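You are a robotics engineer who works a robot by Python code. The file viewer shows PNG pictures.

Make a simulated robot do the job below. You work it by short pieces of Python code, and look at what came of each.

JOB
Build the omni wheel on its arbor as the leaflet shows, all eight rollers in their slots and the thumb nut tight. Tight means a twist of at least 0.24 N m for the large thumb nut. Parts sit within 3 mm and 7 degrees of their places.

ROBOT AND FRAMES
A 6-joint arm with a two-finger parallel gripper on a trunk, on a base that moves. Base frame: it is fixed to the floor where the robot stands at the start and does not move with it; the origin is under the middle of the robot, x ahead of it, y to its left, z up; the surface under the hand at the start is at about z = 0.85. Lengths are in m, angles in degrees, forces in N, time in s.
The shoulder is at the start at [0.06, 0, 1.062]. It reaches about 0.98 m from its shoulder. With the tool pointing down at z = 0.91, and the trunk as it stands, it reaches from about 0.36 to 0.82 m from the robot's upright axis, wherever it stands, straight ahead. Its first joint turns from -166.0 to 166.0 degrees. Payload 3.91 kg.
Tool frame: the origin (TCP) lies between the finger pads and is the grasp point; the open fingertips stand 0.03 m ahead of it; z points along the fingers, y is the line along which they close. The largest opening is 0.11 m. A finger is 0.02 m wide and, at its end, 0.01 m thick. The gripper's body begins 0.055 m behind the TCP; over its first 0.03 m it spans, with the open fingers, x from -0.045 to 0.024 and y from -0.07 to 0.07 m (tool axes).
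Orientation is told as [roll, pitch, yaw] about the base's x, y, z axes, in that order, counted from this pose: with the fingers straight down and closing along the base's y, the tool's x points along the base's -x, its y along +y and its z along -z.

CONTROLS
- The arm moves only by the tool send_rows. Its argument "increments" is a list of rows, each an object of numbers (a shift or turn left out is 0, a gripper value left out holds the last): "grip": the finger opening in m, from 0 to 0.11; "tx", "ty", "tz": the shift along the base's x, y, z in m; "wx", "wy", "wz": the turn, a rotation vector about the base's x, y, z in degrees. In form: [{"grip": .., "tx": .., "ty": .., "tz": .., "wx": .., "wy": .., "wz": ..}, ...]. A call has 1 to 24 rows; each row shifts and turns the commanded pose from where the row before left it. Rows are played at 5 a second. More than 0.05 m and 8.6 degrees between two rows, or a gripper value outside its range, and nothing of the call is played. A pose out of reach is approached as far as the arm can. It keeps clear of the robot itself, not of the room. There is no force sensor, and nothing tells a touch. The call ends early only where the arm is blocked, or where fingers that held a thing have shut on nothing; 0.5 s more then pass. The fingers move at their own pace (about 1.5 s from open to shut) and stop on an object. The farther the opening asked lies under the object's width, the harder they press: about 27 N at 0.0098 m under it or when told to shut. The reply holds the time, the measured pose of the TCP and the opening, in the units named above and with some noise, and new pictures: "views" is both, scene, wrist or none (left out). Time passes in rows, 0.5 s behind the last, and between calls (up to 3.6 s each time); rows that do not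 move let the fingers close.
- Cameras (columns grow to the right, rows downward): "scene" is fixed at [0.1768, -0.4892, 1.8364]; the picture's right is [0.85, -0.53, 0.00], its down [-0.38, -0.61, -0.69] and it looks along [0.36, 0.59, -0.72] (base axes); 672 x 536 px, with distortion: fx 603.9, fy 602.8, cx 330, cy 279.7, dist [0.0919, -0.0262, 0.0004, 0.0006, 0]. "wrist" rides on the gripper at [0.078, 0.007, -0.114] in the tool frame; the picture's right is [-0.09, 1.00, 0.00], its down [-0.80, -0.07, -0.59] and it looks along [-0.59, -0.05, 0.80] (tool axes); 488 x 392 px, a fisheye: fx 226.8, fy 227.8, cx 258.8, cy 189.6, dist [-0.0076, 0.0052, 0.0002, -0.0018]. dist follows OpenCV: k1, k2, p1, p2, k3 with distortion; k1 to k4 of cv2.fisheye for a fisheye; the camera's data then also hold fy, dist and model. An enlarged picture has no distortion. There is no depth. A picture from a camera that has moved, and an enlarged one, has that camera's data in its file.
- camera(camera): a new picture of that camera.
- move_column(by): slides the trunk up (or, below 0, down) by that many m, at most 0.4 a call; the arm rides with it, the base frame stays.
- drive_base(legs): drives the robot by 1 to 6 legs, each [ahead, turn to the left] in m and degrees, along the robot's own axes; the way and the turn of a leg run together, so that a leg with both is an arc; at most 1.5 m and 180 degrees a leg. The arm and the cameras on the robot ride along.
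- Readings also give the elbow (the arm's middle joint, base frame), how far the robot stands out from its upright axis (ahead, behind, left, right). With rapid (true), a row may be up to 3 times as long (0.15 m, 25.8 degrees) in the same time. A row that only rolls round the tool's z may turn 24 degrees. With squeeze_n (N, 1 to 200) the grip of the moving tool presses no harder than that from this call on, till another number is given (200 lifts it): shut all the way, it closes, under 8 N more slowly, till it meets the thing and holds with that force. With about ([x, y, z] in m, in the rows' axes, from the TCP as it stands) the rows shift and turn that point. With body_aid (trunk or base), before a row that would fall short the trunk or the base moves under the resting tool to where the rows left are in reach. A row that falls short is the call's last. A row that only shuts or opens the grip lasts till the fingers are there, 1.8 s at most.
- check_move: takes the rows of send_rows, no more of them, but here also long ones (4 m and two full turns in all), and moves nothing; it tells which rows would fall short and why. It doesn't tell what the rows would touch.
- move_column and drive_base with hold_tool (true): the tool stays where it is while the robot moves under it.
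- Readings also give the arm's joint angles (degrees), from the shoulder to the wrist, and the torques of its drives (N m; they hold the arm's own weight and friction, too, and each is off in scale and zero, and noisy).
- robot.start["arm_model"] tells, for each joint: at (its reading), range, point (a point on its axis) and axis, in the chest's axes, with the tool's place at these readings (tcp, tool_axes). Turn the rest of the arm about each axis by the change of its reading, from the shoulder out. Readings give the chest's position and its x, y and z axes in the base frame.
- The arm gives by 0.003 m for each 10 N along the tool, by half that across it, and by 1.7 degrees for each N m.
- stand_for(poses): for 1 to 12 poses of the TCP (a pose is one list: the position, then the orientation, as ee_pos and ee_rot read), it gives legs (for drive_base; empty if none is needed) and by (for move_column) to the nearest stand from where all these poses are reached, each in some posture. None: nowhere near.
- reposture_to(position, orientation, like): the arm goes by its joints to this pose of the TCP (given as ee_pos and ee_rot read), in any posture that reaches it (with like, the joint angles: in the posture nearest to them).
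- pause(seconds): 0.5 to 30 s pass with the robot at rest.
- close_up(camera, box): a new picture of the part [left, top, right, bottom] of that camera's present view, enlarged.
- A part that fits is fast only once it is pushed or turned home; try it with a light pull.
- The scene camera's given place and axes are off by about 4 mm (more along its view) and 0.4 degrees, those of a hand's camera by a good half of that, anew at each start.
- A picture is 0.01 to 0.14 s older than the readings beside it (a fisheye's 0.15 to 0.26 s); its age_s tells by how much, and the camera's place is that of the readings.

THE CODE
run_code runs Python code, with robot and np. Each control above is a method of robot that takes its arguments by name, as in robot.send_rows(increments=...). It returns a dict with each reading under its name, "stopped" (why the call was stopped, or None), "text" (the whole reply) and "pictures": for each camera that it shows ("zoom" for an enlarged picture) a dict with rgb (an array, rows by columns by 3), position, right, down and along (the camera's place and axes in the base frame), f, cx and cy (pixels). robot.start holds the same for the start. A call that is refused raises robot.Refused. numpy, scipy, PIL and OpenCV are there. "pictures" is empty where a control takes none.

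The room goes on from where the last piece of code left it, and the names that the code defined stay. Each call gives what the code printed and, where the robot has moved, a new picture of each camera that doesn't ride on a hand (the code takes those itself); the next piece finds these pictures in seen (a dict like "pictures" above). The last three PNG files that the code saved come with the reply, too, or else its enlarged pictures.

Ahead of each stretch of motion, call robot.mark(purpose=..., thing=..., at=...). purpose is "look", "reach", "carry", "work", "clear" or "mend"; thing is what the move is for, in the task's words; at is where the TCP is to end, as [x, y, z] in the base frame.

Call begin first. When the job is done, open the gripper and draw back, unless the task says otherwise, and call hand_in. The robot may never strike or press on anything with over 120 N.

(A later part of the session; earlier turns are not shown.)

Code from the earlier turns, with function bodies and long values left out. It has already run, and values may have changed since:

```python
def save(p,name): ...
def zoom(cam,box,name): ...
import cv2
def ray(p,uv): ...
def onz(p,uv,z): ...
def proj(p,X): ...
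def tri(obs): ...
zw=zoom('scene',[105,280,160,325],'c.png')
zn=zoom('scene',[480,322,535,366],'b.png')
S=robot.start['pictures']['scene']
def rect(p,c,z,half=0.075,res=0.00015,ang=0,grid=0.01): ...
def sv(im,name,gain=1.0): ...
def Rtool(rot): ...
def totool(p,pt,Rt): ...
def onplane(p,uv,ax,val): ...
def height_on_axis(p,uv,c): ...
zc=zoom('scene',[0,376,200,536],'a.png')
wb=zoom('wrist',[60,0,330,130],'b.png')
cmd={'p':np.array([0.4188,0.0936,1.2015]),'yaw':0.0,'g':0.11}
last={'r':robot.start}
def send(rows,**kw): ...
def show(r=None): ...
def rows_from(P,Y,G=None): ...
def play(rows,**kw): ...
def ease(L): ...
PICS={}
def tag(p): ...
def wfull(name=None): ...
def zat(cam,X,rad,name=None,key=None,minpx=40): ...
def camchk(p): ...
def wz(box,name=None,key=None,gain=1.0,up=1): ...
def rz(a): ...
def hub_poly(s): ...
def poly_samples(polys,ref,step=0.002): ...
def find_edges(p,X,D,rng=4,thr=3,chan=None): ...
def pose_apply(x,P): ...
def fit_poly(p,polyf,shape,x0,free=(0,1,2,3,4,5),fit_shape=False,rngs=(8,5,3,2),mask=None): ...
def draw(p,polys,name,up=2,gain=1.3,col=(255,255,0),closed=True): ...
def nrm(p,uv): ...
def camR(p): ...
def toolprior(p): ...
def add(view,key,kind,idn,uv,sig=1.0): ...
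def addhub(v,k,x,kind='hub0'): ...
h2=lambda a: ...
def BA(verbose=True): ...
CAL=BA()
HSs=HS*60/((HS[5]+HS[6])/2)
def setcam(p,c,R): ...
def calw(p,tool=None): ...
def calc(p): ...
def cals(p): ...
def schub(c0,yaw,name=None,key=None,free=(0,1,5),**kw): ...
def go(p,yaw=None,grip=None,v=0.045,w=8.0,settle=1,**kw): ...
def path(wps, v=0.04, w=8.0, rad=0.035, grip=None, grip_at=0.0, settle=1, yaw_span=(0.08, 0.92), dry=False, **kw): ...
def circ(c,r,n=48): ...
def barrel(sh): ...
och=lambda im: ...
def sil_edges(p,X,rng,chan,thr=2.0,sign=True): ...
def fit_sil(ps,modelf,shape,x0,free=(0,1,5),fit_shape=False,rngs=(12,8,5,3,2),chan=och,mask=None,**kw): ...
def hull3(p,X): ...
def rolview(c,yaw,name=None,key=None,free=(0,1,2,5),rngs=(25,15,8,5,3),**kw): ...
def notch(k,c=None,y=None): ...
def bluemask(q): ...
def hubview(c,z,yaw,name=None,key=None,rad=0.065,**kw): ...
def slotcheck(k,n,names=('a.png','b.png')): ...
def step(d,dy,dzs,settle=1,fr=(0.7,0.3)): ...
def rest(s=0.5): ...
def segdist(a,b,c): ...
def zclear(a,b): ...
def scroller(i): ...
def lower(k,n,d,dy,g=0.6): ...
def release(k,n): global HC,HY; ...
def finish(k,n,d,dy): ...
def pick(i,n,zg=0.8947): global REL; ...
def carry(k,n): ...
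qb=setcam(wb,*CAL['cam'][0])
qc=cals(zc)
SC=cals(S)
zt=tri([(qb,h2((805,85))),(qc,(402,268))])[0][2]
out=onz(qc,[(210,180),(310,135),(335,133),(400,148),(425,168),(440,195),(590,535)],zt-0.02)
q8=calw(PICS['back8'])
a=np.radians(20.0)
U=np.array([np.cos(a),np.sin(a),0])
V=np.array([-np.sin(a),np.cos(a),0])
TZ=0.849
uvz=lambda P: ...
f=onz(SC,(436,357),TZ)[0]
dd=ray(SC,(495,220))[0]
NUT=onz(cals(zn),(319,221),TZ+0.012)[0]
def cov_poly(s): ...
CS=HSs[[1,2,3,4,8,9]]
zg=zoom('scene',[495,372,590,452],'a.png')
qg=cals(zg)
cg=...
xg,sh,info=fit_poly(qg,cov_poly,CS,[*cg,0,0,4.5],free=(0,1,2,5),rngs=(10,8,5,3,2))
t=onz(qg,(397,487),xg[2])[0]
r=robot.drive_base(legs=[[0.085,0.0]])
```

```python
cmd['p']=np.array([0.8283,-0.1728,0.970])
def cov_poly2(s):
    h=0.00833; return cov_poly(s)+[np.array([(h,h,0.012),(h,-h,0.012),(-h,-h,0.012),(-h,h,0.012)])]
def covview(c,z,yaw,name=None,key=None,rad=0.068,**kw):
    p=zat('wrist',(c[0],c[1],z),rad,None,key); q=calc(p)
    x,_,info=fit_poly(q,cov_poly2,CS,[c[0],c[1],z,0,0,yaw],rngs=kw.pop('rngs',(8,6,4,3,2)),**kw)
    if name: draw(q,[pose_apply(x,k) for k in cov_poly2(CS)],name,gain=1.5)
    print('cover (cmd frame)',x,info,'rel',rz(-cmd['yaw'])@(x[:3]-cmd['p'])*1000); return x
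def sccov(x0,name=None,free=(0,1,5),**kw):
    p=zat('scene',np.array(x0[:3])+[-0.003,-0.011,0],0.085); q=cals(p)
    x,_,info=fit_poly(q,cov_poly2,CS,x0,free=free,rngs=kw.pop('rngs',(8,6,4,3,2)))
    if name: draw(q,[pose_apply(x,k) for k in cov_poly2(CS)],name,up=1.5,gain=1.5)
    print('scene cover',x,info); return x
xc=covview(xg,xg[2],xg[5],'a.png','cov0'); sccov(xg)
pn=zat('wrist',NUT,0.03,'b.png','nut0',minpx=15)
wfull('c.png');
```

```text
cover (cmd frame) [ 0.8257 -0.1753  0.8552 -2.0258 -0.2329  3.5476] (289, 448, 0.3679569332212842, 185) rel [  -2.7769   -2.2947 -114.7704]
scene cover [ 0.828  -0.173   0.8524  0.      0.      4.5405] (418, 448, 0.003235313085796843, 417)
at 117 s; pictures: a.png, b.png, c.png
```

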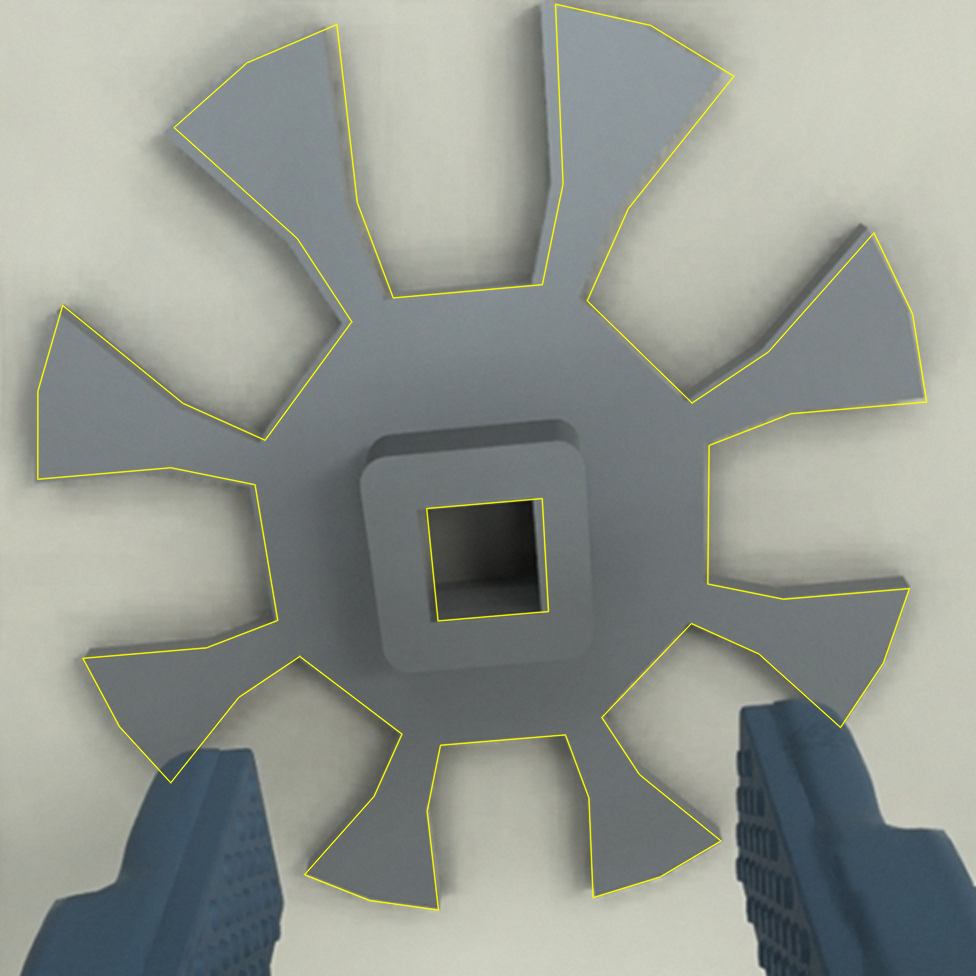

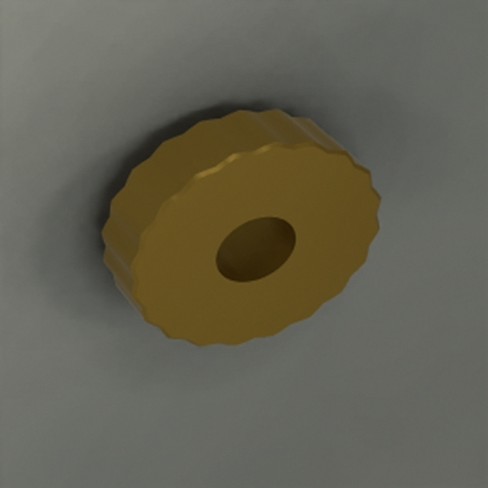

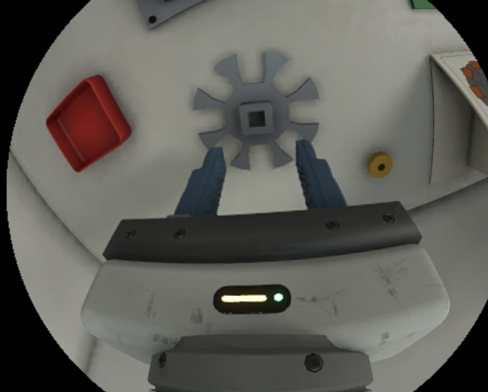

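```python
def best_fit(q,polyf,shape,x0,offs=(-0.002,0,0.002),**kw):
    best=None
    for dx in offs:
        for dy_ in offs:
            x=np.array(x0,float)+[dx,dy_,0,0,0,0]
            x,_,_=fit_poly(q,polyf,shape,x,free=(0,1),rngs=(8,5),**kw)
            x,_,info=fit_poly(q,polyf,shape,x,rngs=(4,3,2),**kw)
            if best is None or info[3]>best[1][3]: best=(x,info)
    return best
def covview(c,z,yaw,name=None,key=None,rad=0.07,offs=(-0.002,0,0.002)):
    p=zat('wrist',(c[0],c[1],z),rad,None,key); q=calc(p)
    x,info=best_fit(q,cov_poly2,CS,[c[0],c[1],z,0,0,yaw],offs)
    if name: draw(q,[pose_apply(x,k) for k in cov_poly2(CS)],name,gain=1.5)
    print('cover (cmd frame)',x,info,'rel',rz(-cmd['yaw'])@(x[:3]-cmd['p'])*1000); return x
xc=covview([0.8265,-0.1765],xg[2],xg[5],'a.png','cov0')
qn=calc(pn); zn2=zat('scene',NUT+[-0.004,-0.011,0],0.025,'b.png'); 
off=xc[:3]-xg[:3]; qn2=setcam(qn,qn['position']-off,camR(qn))
print(tri([(qn2,(256,249)),(cals(zn),(319,221))]))
```

```text
cover (cmd frame) [ 0.8256 -0.1761  0.8559 -0.1861 -0.0271  4.4903] (389, 448, 0.23373111221487716, 372) rel [  -2.905    -3.0732 -114.0904]
(array([ 0.8826, -0.0218,  0.8629]), array([0.0001, 0.0001]))
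at 117 s; pictures: a.png, b.png
```

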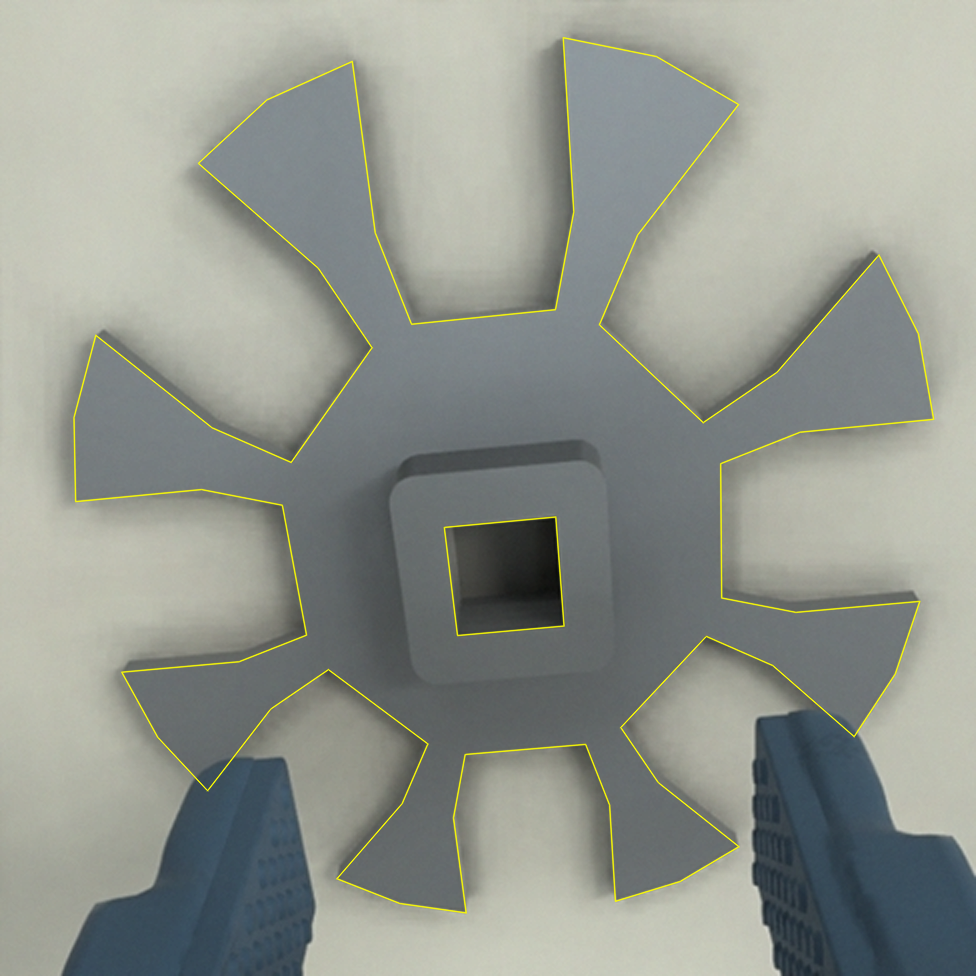

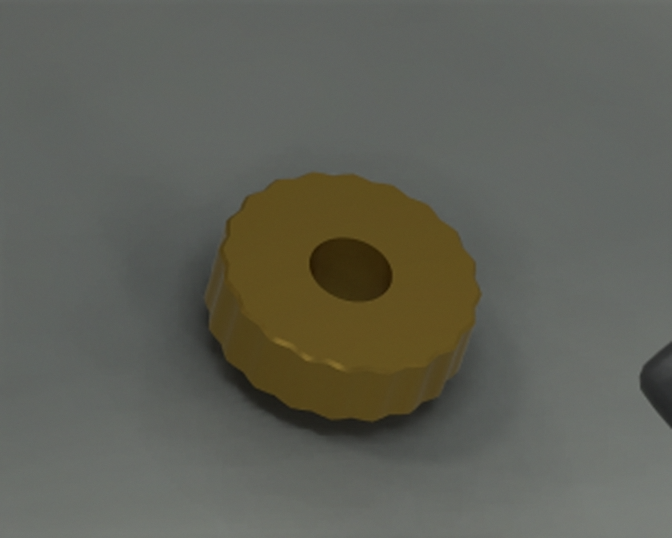

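```python
robot.mark(purpose='reach',thing='grey cover plate of the omni wheel',at=[float(xc[0]),float(xc[1]),0.888])
go([xc[0]+0.0005,xc[1]+0.0005,0.8878],yaw=4.5,v=0.028,settle=0); rest(); show()
xc=covview(xc,xc[2],xc[5],'a.png','cov1')
```

```text
t 119.3 stop None cmd [ 0.8261 -0.1756  0.8878] 4.5 | pos [0.8279, -0.1754, 0.8848] [-0.1, 0.0, 4.5] gap 0.0496 
   q [14.4, 58.9, 0.0, 60.0, 0.0, 61.0, -19.0] tau [0.01, -29.28, -0.34, -8.39, 0.02, 0.02, 0.06] chest [0.085, -0.0001, 1.0631]
cover (cmd frame) [ 0.8256 -0.1756  0.8567 -0.1802  0.0681  4.47  ] (305, 448, 0.19064569717844695, 286) rel [ -0.5084   0.0058 -31.0969]
at 119 s; pictures: scene, a.png
```

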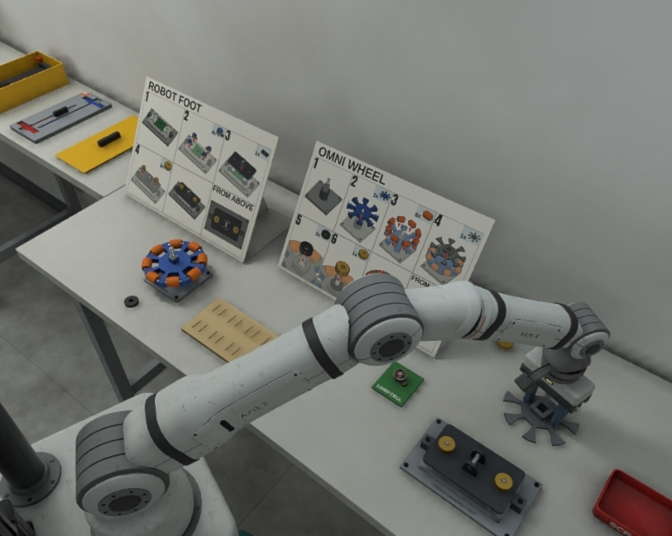

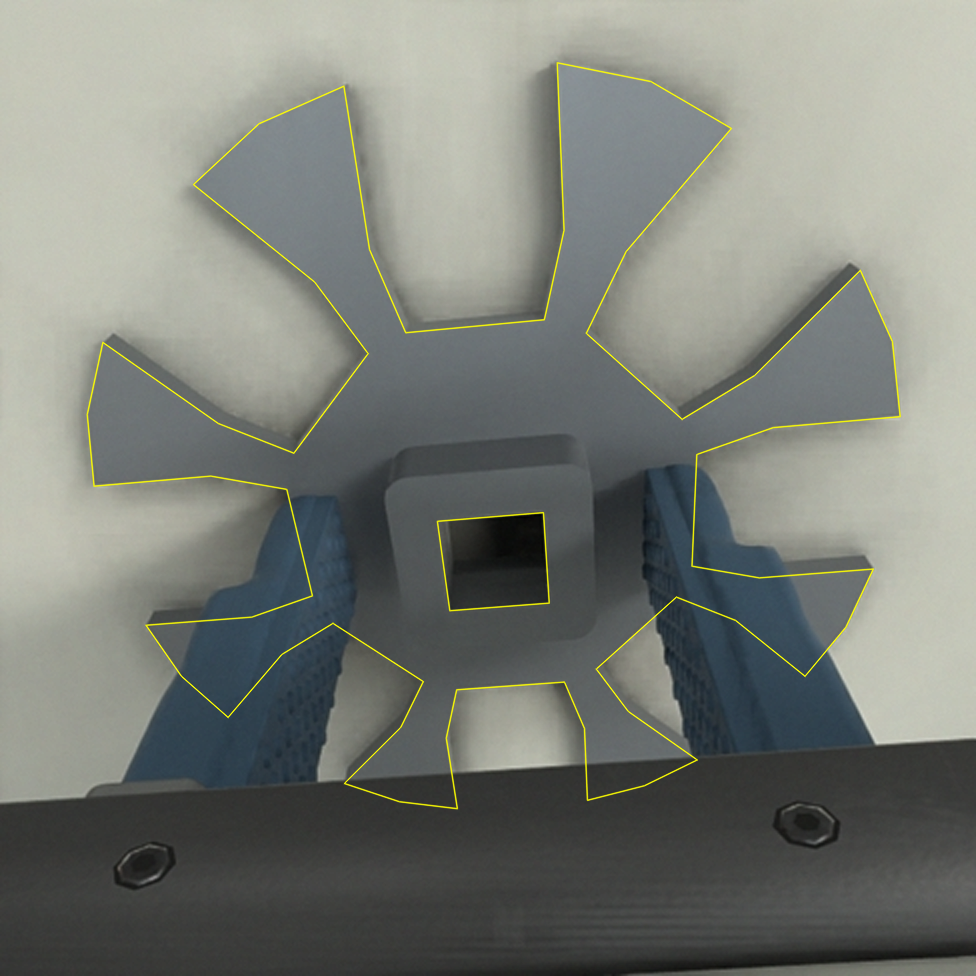

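```python
adj=np.array([0.0015,0.0009,-0.0023]); cmd['p']=cmd['p']+adj; xc[:3]+=adj
send([{'grip':0.0}],squeeze_n=25); show()
xc=covview(xc,xc[2],xc[5],None,'cov2',offs=(0,)); CREL=rz(-cmd['yaw'])@(xc[:3]-cmd['p']); COV_T=xc.copy()
assert 0.029<last['r']['finger_gap']<0.034
t=np.array([0.3858,0.5042])-(rz(20)@CREL)[:2]
robot.mark(purpose='carry',thing='grey cover plate onto the arbor',at=[float(t[0]),float(t[1]),0.938])
path([[cmd['p'][0],cmd['p'][1],0.97],[0.66,-0.025,1.0],[t[0],t[1],0.997]],yaw=20.0,rad=0.06,v=0.042,settle=0); rest(); show()
xc=covview(cmd['p']+rz(20)@CREL,cmd['p'][2]+CREL[2],20,'a.png','cov3',offs=(0,))
xs=sccov(xc,'b.png')
```

```text
t 120.5 stop None cmd [ 0.8276 -0.1747  0.8855] 4.5 | pos [0.8273, -0.1756, 0.8854] [-0.1, 0.0, 4.5] gap 0.0315 
   q [14.5, 58.8, 0.0, 60.1, 0.0, 61.0, -19.0] tau [-0.13, -28.09, -0.39, -7.85, 0.0, -0.18, 0.09] chest [0.0848, -0.0001, 1.0631]
cover (cmd frame) [ 0.8272 -0.1749  0.8538 -0.1345  0.0692  4.4637] (333, 448, 0.20392352741702935, 314) rel [ -0.4984  -0.1412 -31.7464]
t 126.1 stop None cmd [0.3862 0.5045 0.997 ] 20.0 | pos [0.3853, 0.5053, 0.9988] [0.2, 0.0, 19.9] gap 0.0315 
   q [-64.5, 30.5, 0.0, 95.0, 0.2, 54.4, 44.6] tau [-0.24, -22.18, -0.65, -8.31, -0.01, 0.03, 0.04] chest [0.0847, 0.0001, 1.0631]
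cover (cmd frame) [ 0.3858  0.5042  0.9652 -0.1264  0.1415 19.9655] (356, 448, 0.23018011922518616, 329) rel [ -0.449   -0.1338 -31.7849]
scene cover [ 0.3857  0.5066  0.9652 -0.1264  0.1415 19.6695] (361, 448, 0.24651699205984656, 308)
at 126 s; pictures: scene, a.png, b.png
```

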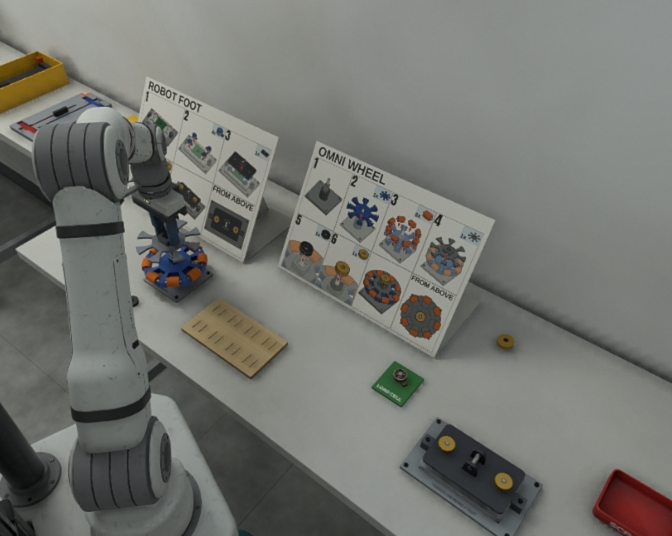

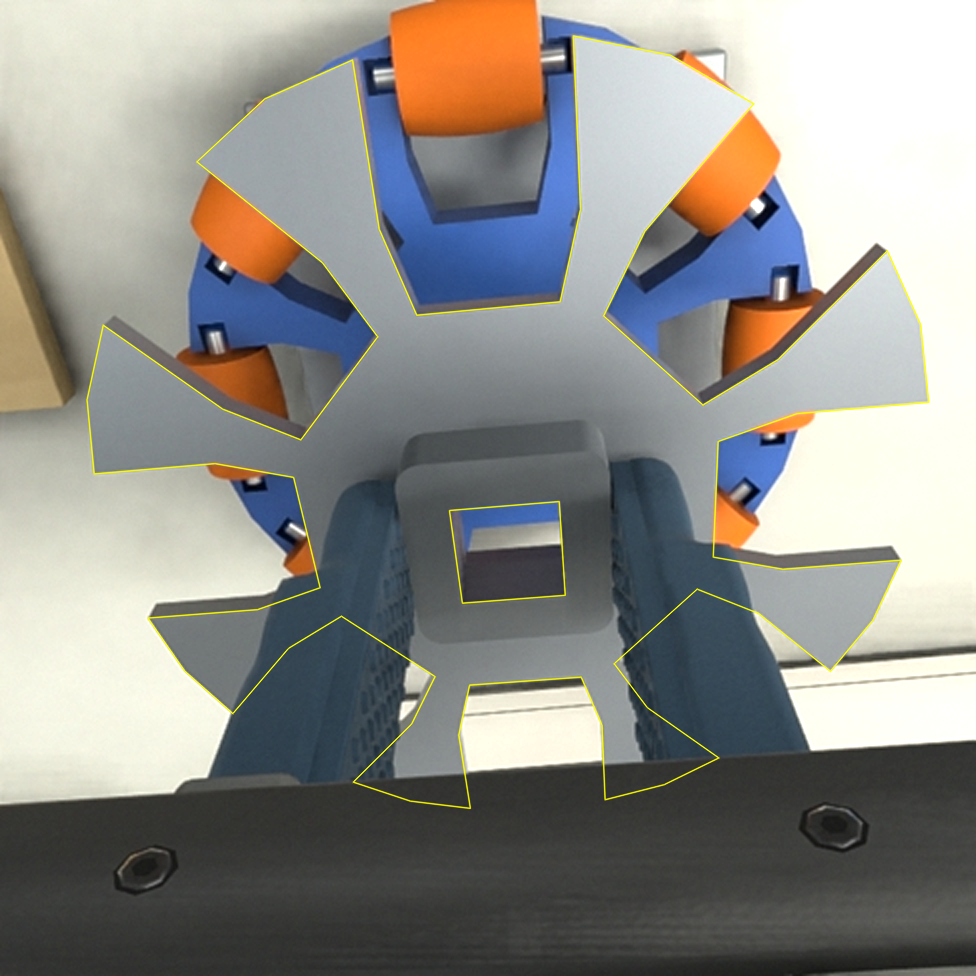

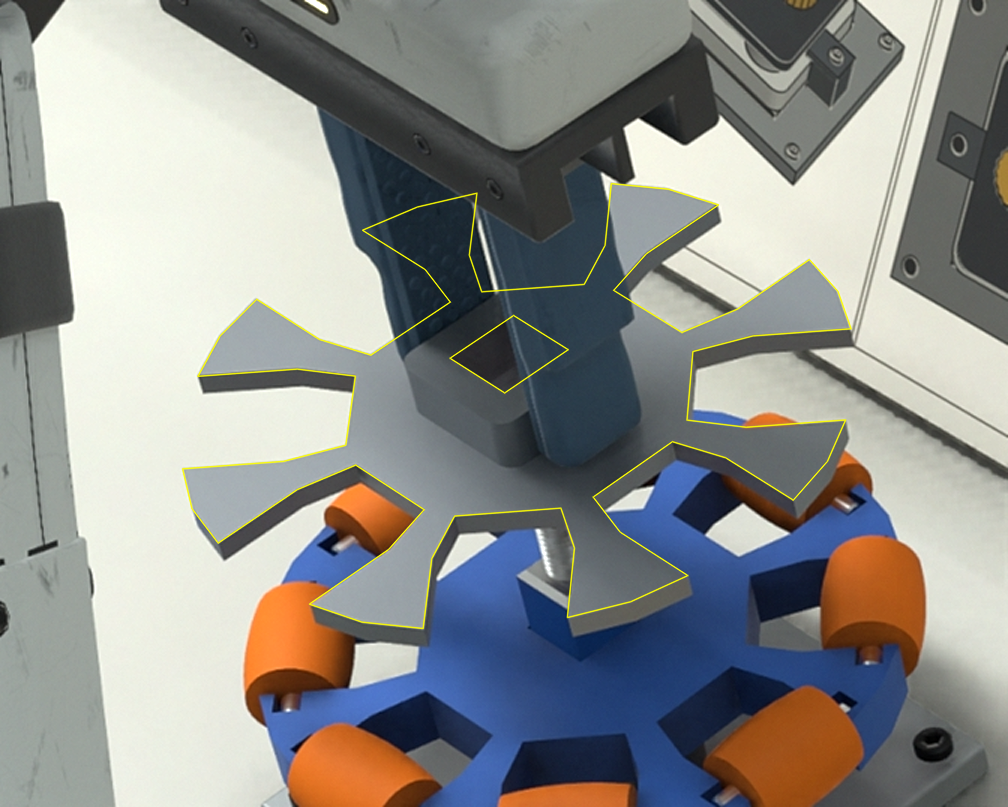

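```python
def hubbest(c,z,yaw,name=None,offs=(-0.0015,0,0.0015),occl=None):
    p=zat('wrist',(c[0],c[1],z),0.068); q=calc(p); bm=bluemask(q)
    if occl is not None:
        im=np.zeros(q['rgb'].shape[:2],np.uint8)
        for dz in (0,-0.002,-0.004): cv2.fillPoly(im,[np.round(proj(q,pose_apply(occl,cov_poly(CS)[0]+[0,0,dz]))).astype(np.int32)],1)
        im=cv2.dilate(im,np.ones((5,5),np.uint8))
        def m(P,e):
            u=np.clip(np.round(e).astype(int),0,487); return bm(P,e)&(im[u[:,1],u[:,0]]==0)
    else: m=bm
    x,info=best_fit(q,hub_poly,HSs,[c[0],c[1],z,0,0,yaw],offs,mask=m)
    if name: draw(q,[pose_apply(x,k) for k in hub_poly(HSs)],name,gain=1.1)
    print('hub (cmd frame)',x,info); return x
xh=hubbest([0.3865,0.503],0.902,20.1,None,occl=xc)
d=xh[:3]-xc[:3]; print(d*1000,xh[5]-xc[5])
assert np.abs(d[:2]).max()<0.003
go([cmd['p'][0]+0.6*d[0],cmd['p'][1]+0.6*d[1],0.9595],yaw=cmd['yaw']+0.6*(xh[5]-xc[5]),v=0.016,settle=0); rest(); show()
xc=covview(cmd['p']+rz(20)@CREL,cmd['p'][2]+CREL[2],20,None,'cov4',offs=(0,))
xh=hubbest(xh,xh[2],xh[5],'b.png',occl=xc); print((xh[:3]-xc[:3])*1000,xh[5]-xc[5])
p=zat('wrist',[xc[0],xc[1],0.942],0.015,None,'stud12',minpx=25); q=calc(p)
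draw(q,[pose_apply(xc,cov_poly2(CS)[1]),circ([xc[0],xc[1],xh[2]+0.0394],0.004)],'a.png',gain=1.3)
xs=sccov(xc)
```

```text
hub (cmd frame) [ 0.3869  0.5029  0.9019 -0.3468 -0.0342 20.224 ] (203, 496, 0.023721138049811075, 194)
[  1.0592  -1.3574 -63.2861] 0.25848090186248385
t 127.7 stop None cmd [0.3869 0.5037 0.9595] 20.16 | pos [0.3862, 0.5026, 0.9602] [0.2, 0.0, 20.4] gap 0.0315 
   q [-64.4, 33.2, 0.0, 97.1, 0.2, 49.6, 44.0] tau [-0.25, -22.15, -0.2, -8.32, 0.07, -0.01, 0.05] chest [0.0848, -0.0, 1.0631]
cover (cmd frame) [ 0.3865  0.5034  0.9277 -0.1506  0.1029 20.1265] (359, 448, 0.2135546541852595, 335) rel [ -0.4227  -0.1403 -31.7575]
hub (cmd frame) [ 0.3877  0.5039  0.9016 -0.3389 -0.0628 19.8886] (114, 496, 0.021639498198951692, 110)
[  1.2099   0.5156 -26.0969] -0.2378226317107348
scene cover [ 0.3855  0.5049  0.9277 -0.1506  0.1029 20.1567] (345, 448, 0.24937461727314114, 299)
at 128 s; pictures: scene, b.png, a.png
```

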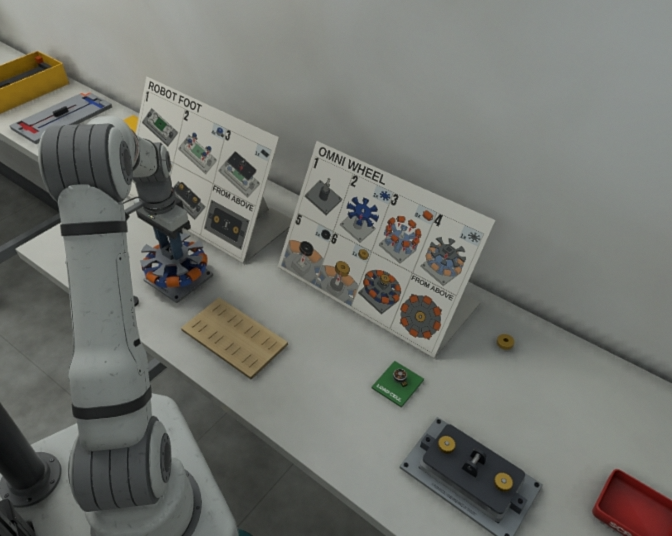

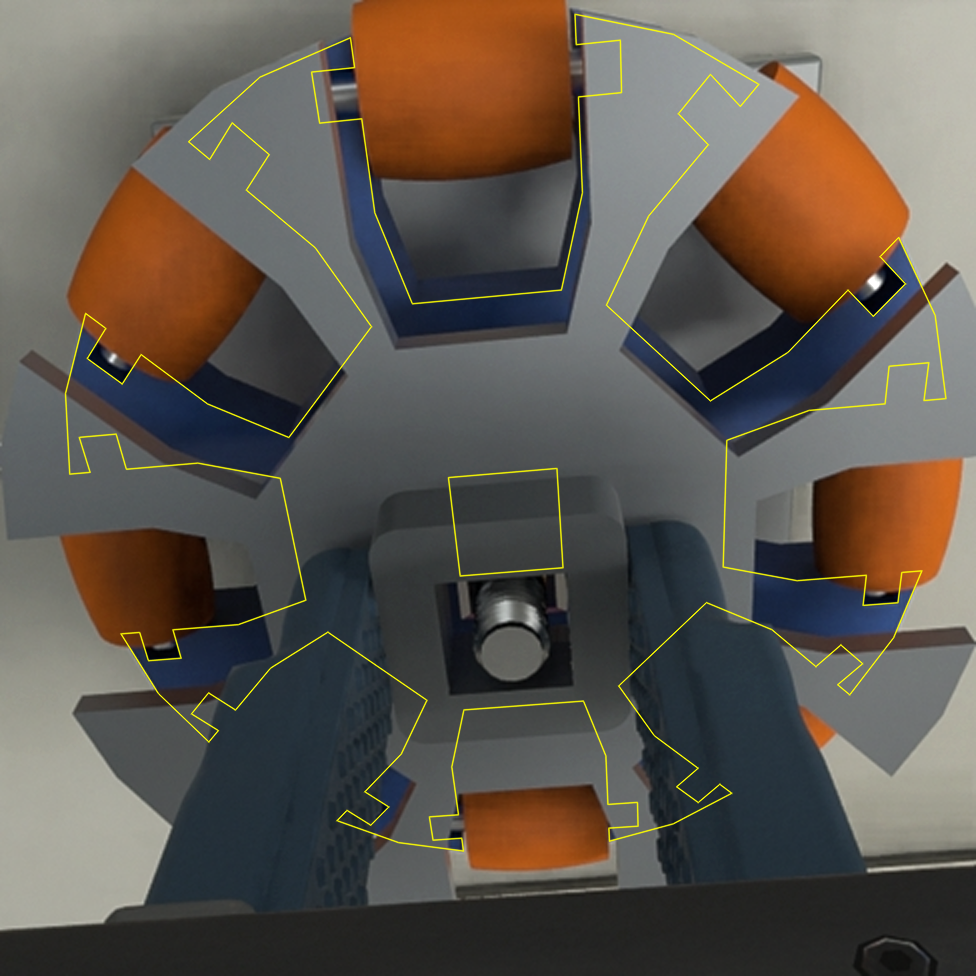

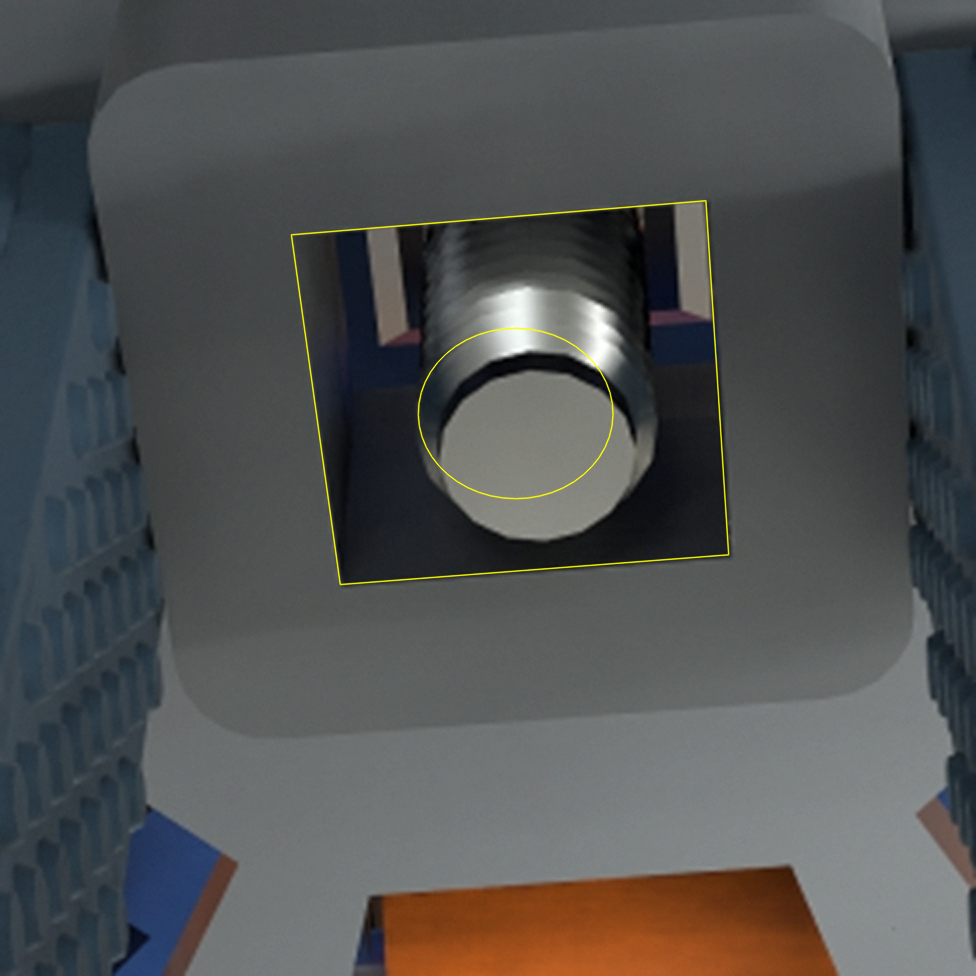

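```python
d=rz(20)@np.array([0.00155,0.00035,0])
step(d,-0.1,[-0.002,-0.003,-0.003,-0.003],settle=0); rest(); show()
xc=covview(cmd['p']+rz(20)@CREL,cmd['p'][2]+CREL[2],20,None,'cov5',offs=(0,))
xh=hubbest(xh,xh[2],xh[5],'b.png',occl=xc); print((xh[:3]-xc[:3])*1000,xh[5]-xc[5])
xs=sccov(xc,'a.png')
```

```text
t 128.9 stop None cmd [0.3882 0.5045 0.9485] 20.06 | pos [0.3863, 0.503, 0.95] [0.2, 0.0, 20.4] gap 0.0315 
   q [-64.3, 34.3, 0.0, 97.2, 0.2, 48.4, 43.9] tau [-0.2, -23.06, -0.35, -7.48, -0.04, 0.01, 0.12] chest [0.0847, -0.0, 1.0631]
t 129.4 stop None cmd [0.3882 0.5045 0.9485] 20.06 | pos [0.3858, 0.5027, 0.9501] [0.2, -0.1, 20.4] gap 0.0315 
   q [-64.3, 34.2, 0.0, 97.3, 0.2, 48.3, 43.9] tau [0.07, -22.54, -0.38, -8.07, 0.0, 0.16, 0.06] chest [0.0848, 0.0001, 1.0631]
cover (cmd frame) [ 0.3878  0.5043  0.9168 -0.1313  0.0883 20.0343] (354, 448, 0.22982310628284922, 324) rel [ -0.4369  -0.1156 -31.7302]
hub (cmd frame) [ 0.3878  0.5042  0.9021 -0.2963  0.0832 19.817 ] (72, 496, 0.2059119482631718, 68)
[ -0.061   -0.106  -14.7105] -0.21730519540933813
scene cover [ 0.3865  0.505   0.9168 -0.1313  0.0883 20.1435] (346, 448, 0.25535173360274627, 298)
at 129 s; pictures: scene, b.png, a.png
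```

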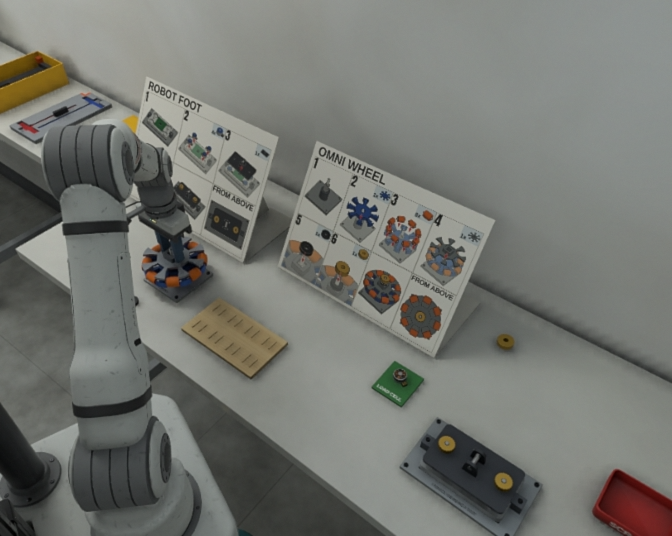

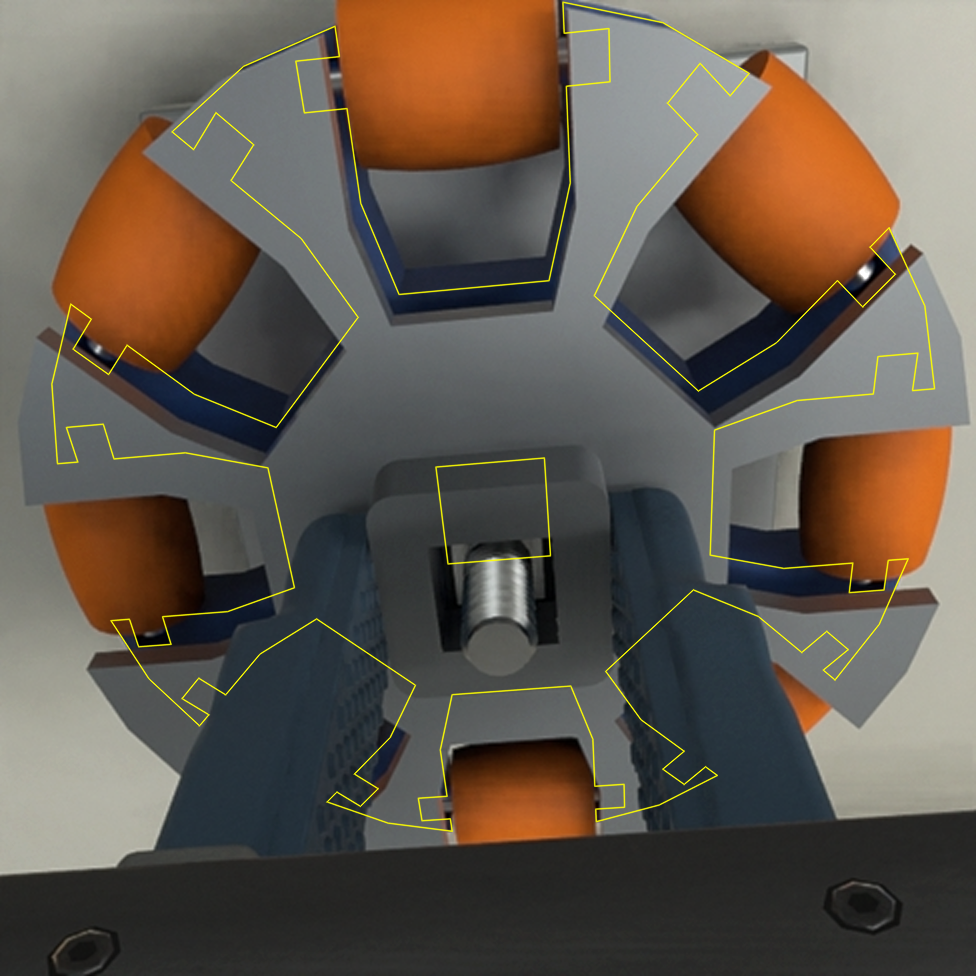

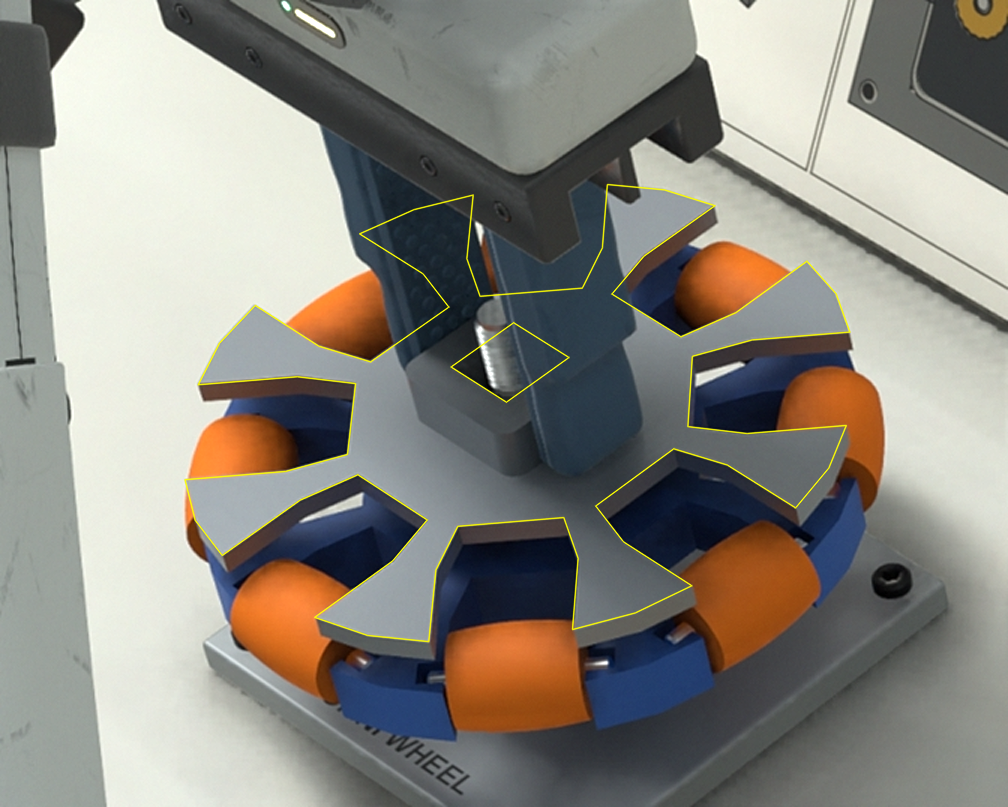

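```python
step(np.zeros(3),-0.15,[-0.002,-0.002,-0.003,-0.003,-0.0015],settle=0); rest(); show()
xc=covview(cmd['p']+rz(20)@CREL,cmd['p'][2]+CREL[2],20,'b.png','cov6',offs=(0,))
xs=sccov([0.3866,0.5048,0.9068,0,0,20],'a.png',free=(0,2,3,4,5))
```

```text
t 130.5 stop None cmd [0.3882 0.5045 0.937 ] 19.91 | pos [0.3876, 0.5052, 0.94] [0.1, 0.0, 19.6] gap 0.0315 
   q [-64.3, 35.1, 0.0, 97.5, 0.1, 47.3, 44.5] tau [-0.52, -20.71, -0.07, -7.35, -0.02, -0.1, 0.13] chest [0.0847, -0.0001, 1.0631]
t 131.0 stop None cmd [0.3882 0.5045 0.937 ] 19.91 | pos [0.3876, 0.5052, 0.94] [0.1, 0.0, 19.6] gap 0.0315 
   q [-64.4, 35.1, 0.0, 97.5, 0.0, 47.3, 44.6] tau [0.04, -21.32, -0.46, -7.32, 0.14, 0.04, 0.06] chest [0.0847, -0.0001, 1.0631]
cover (cmd frame) [ 0.3878  0.5042  0.9052 -0.1255  0.1206 19.8912] (356, 448, 0.2382284355510879, 324) rel [ -0.4619  -0.1526 -31.7603]
scene cover [ 0.3868  0.5048  0.9081 -0.0105  0.0432 19.732 ] (347, 448, 0.23023034044507953, 321)
at 131 s; pictures: scene, b.png, a.png
```

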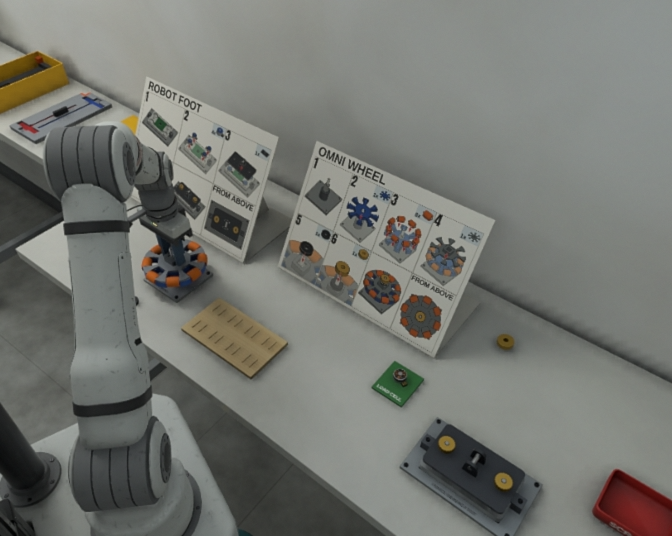

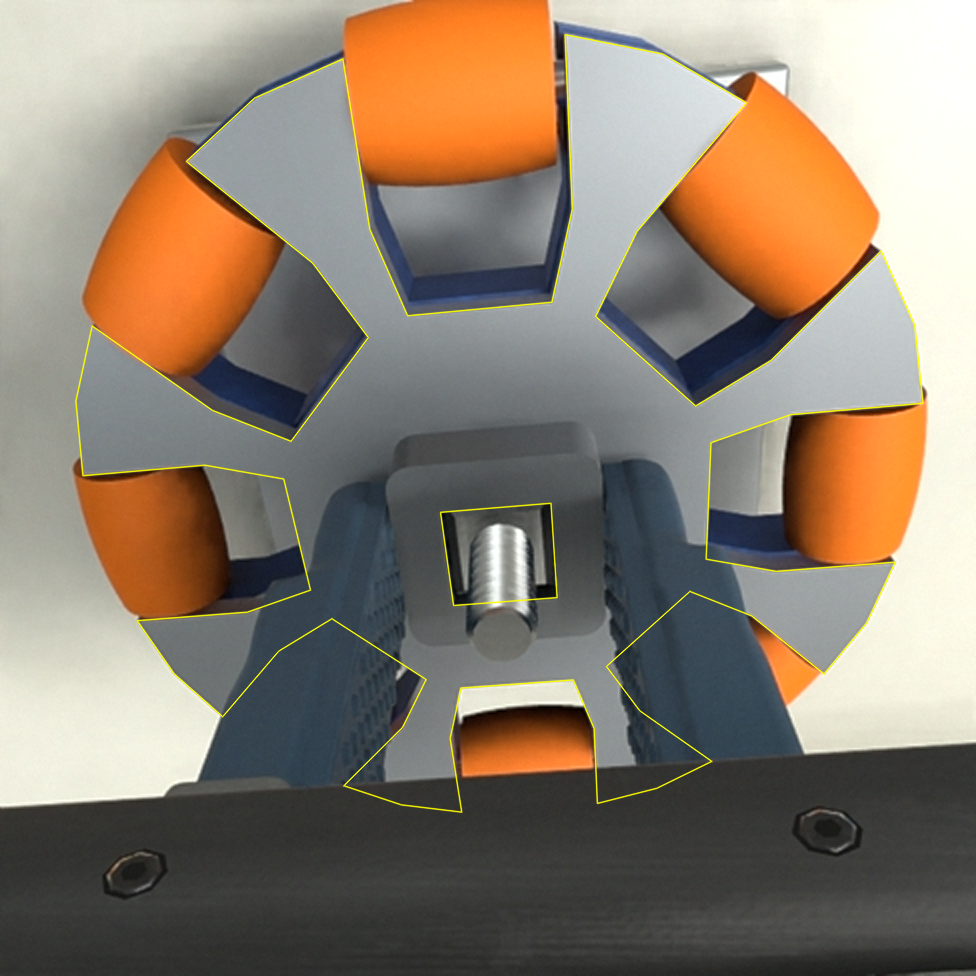

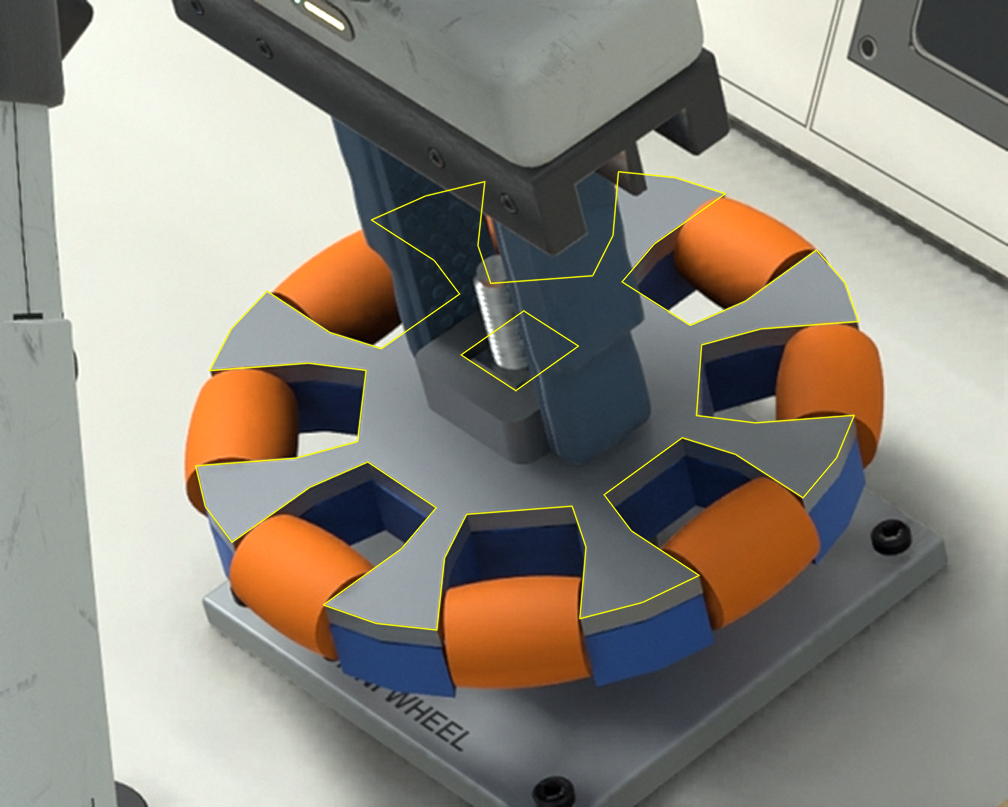

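```python
def ring_poly(s): return [circ([0,0,0],s[0]*1e-3,60),circ([0,0,0],s[1]*1e-3,30)]
qw=cals(zw); c=onz(qw,(317,243),0.8567)[0]
xw,WS,info=fit_poly(qw,ring_poly,[15,5.3],[*c,0,0,0],free=(0,1),fit_shape=True,rngs=(5,3,2)); print(xw,WS,info)
q2=setcam(PICS['wash2'],*CAL['cam'][2]); x2,W2s,info=fit_poly(q2,ring_poly,WS,xw,free=(0,1),fit_shape=True,rngs=(8,5,3,2)); print(x2,W2s,info)
draw(qw,[pose_apply(xw,k) for k in ring_poly(WS)]+[circ(xw[:3]-[0,0,0.008],0.015)],'a.png',up=1.5,gain=1.6)
draw(q2,[pose_apply(x2,k) for k in ring_poly(W2s)],'b.png',gain=1.5)
zat('scene',[0.365,0.435,0.903],0.04,'c.png');
```

```text
[0.2725 0.4879 0.8567 0.     0.     0.    ] [14.5092  5.4335] (90, 90, 0.1244381001132068, 80)
[0.2724 0.4879 0.8567 0.     0.     0.    ] [14.9996  5.4592] (87, 90, 0.1602918029099843, 75)
at 131 s; pictures: a.png, b.png, c.png
```

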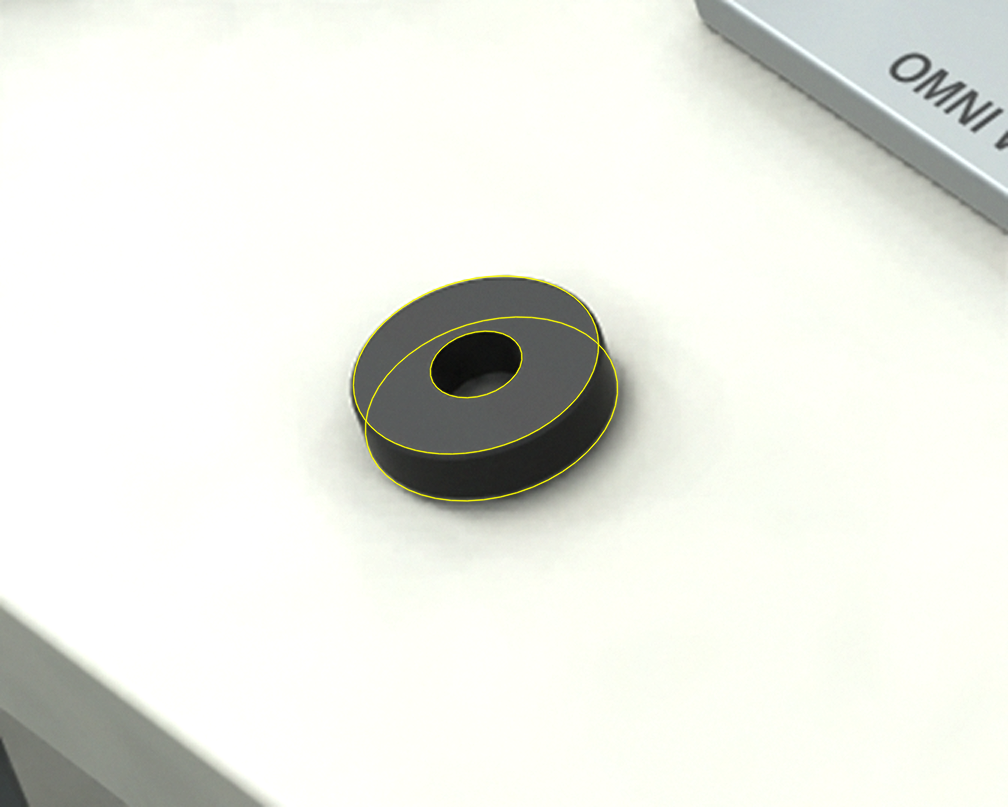

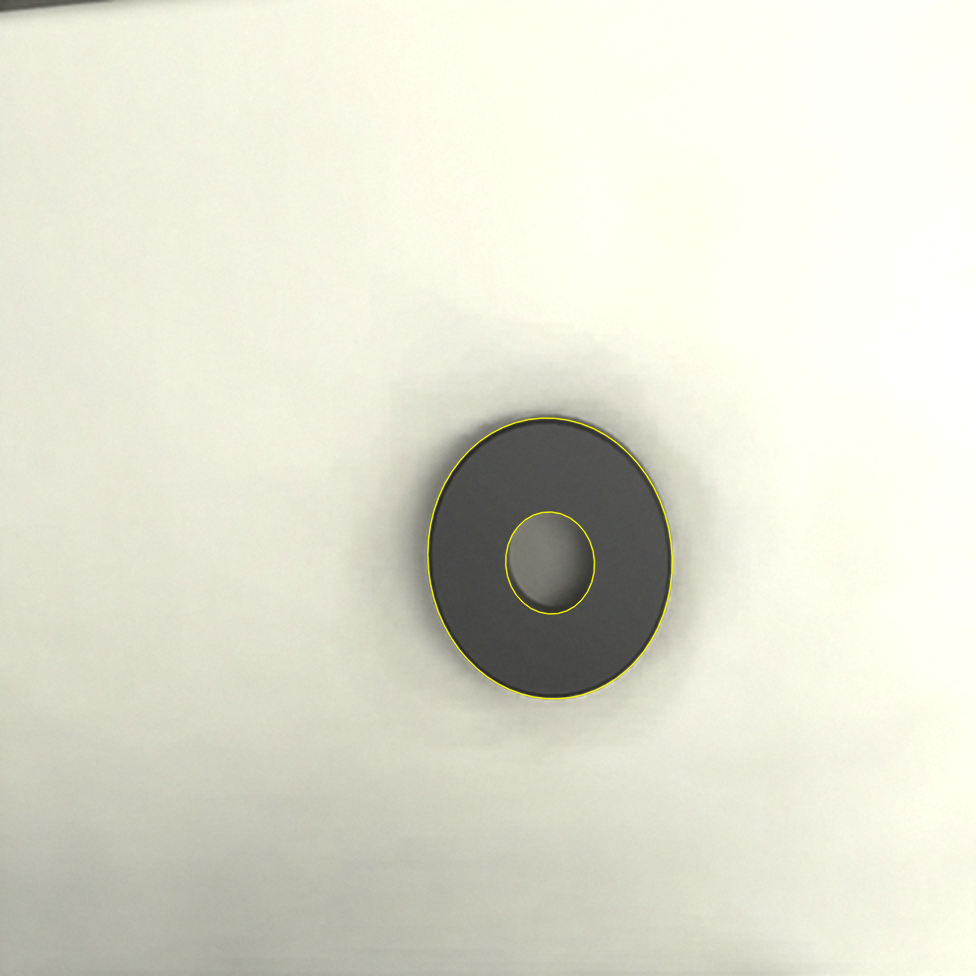

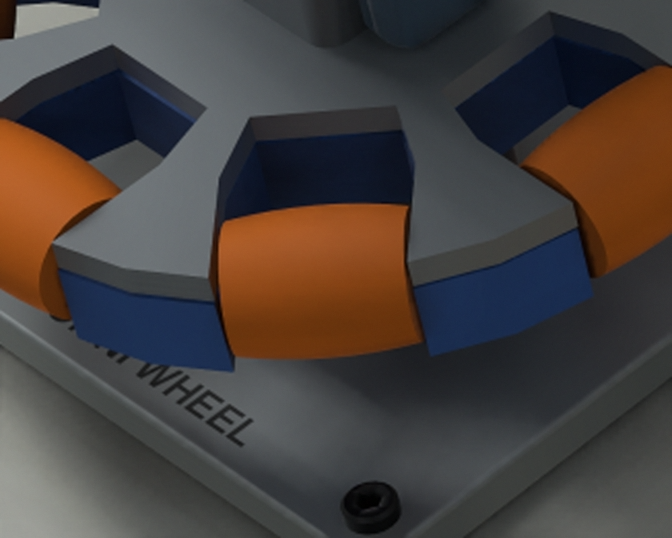

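```python
robot.mark(purpose='clear',thing='grey cover plate',at=[float(cmd['p'][0]),float(cmd['p'][1]),0.975])
send([{'grip':0.046}]); show()
xc=covview([0.3878,0.5042],0.906,19.9,None,'cov7',offs=(0,)); XC_cmd=xc.copy()
XC_s=sccov([0.3866,0.5048,0.9075,0,0,19.8],None,free=(0,1,5))
t=xw[:2]+[0.001,-0.0008]
robot.mark(purpose='reach',thing='black washer',at=[float(t[0]),float(t[1]),0.880])
path([[cmd['p'][0],cmd['p'][1],0.978],[*t,0.972],[*t,0.8825]],yaw=20.0,rad=0.022,v=0.035,settle=0); rest(); show()
def cyl(sh):
    r,h,c=np.array(sh)*1e-3; return np.vstack([circ([0,0,z],rr,90) for z,rr in ((0,r-c),(-c,r),(-h+c,r),(-h,r-c))])
WS=np.array([14.45,5.45])
def washview(c,name=None,key=None,free=(0,1,2)):
    p=zat('wrist',c,0.021,None,key,minpx=20); q=calc(p); best=None
    for dx in (-0.0015,0,0.0015):
        for dy_ in (-0.0015,0,0.0015):
            x,_,info=fit_poly(q,ring_poly,WS,[c[0]+dx,c[1]+dy_,c[2],0,0,0],free=(0,1),rngs=(14,8,5))
            x,_,info=fit_poly(q,ring_poly,WS,x,free=free,rngs=(4,3))
            if best is None or info[3]>best[1][3]: best=(x,info)
    x,info=best
    if name: draw(q,[pose_apply(x,k) for k in ring_poly(WS)],name,gain=1.6)
    print('washer',x,info,'rel',rz(-cmd['yaw'])@(x[:3]-cmd['p'])*1000); return x
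x=washview([*t,0.8555],'a.png','w1')
```

```text
t 131.8 stop None cmd [0.3882 0.5045 0.937 ] 19.91 | pos [0.3874, 0.5047, 0.9379] [0.1, 0.0, 19.6] gap 0.0454 
   q [-64.4, 35.2, 0.0, 97.4, 0.0, 47.3, 44.6] tau [0.15, -21.03, -0.3, -6.79, -0.08, 0.18, 0.04] chest [0.0847, -0.0, 1.0631]
cover (cmd frame) [ 0.3878  0.5041  0.9059 -0.1636  0.0247 19.9548] (340, 448, 0.21337988388358747, 311) rel [ -0.5325  -0.3209 -31.061 ]
scene cover [ 0.3869  0.5052  0.9075  0.      0.     19.8099] (347, 448, 0.2365380256276864, 330)
t 134.5 stop None cmd [0.2735 0.4871 0.8825] 20.0 | pos [0.2713, 0.4847, 0.8834] [0.1, 0.0, 19.6] gap 0.0456 
   q [-75.3, 34.5, 0.0, 110.4, 0.0, 35.0, 55.6] tau [0.27, -20.95, -0.47, -6.35, 0.03, 0.04, 0.03] chest [0.0847, -0.0, 1.0631]
washer [0.2728 0.4885 0.8566 0.     0.     0.    ] (63, 90, 0.5134744462803889, 35) rel [ -0.1359   1.4492 -25.8749]
at 135 s; pictures: scene, a.png
```

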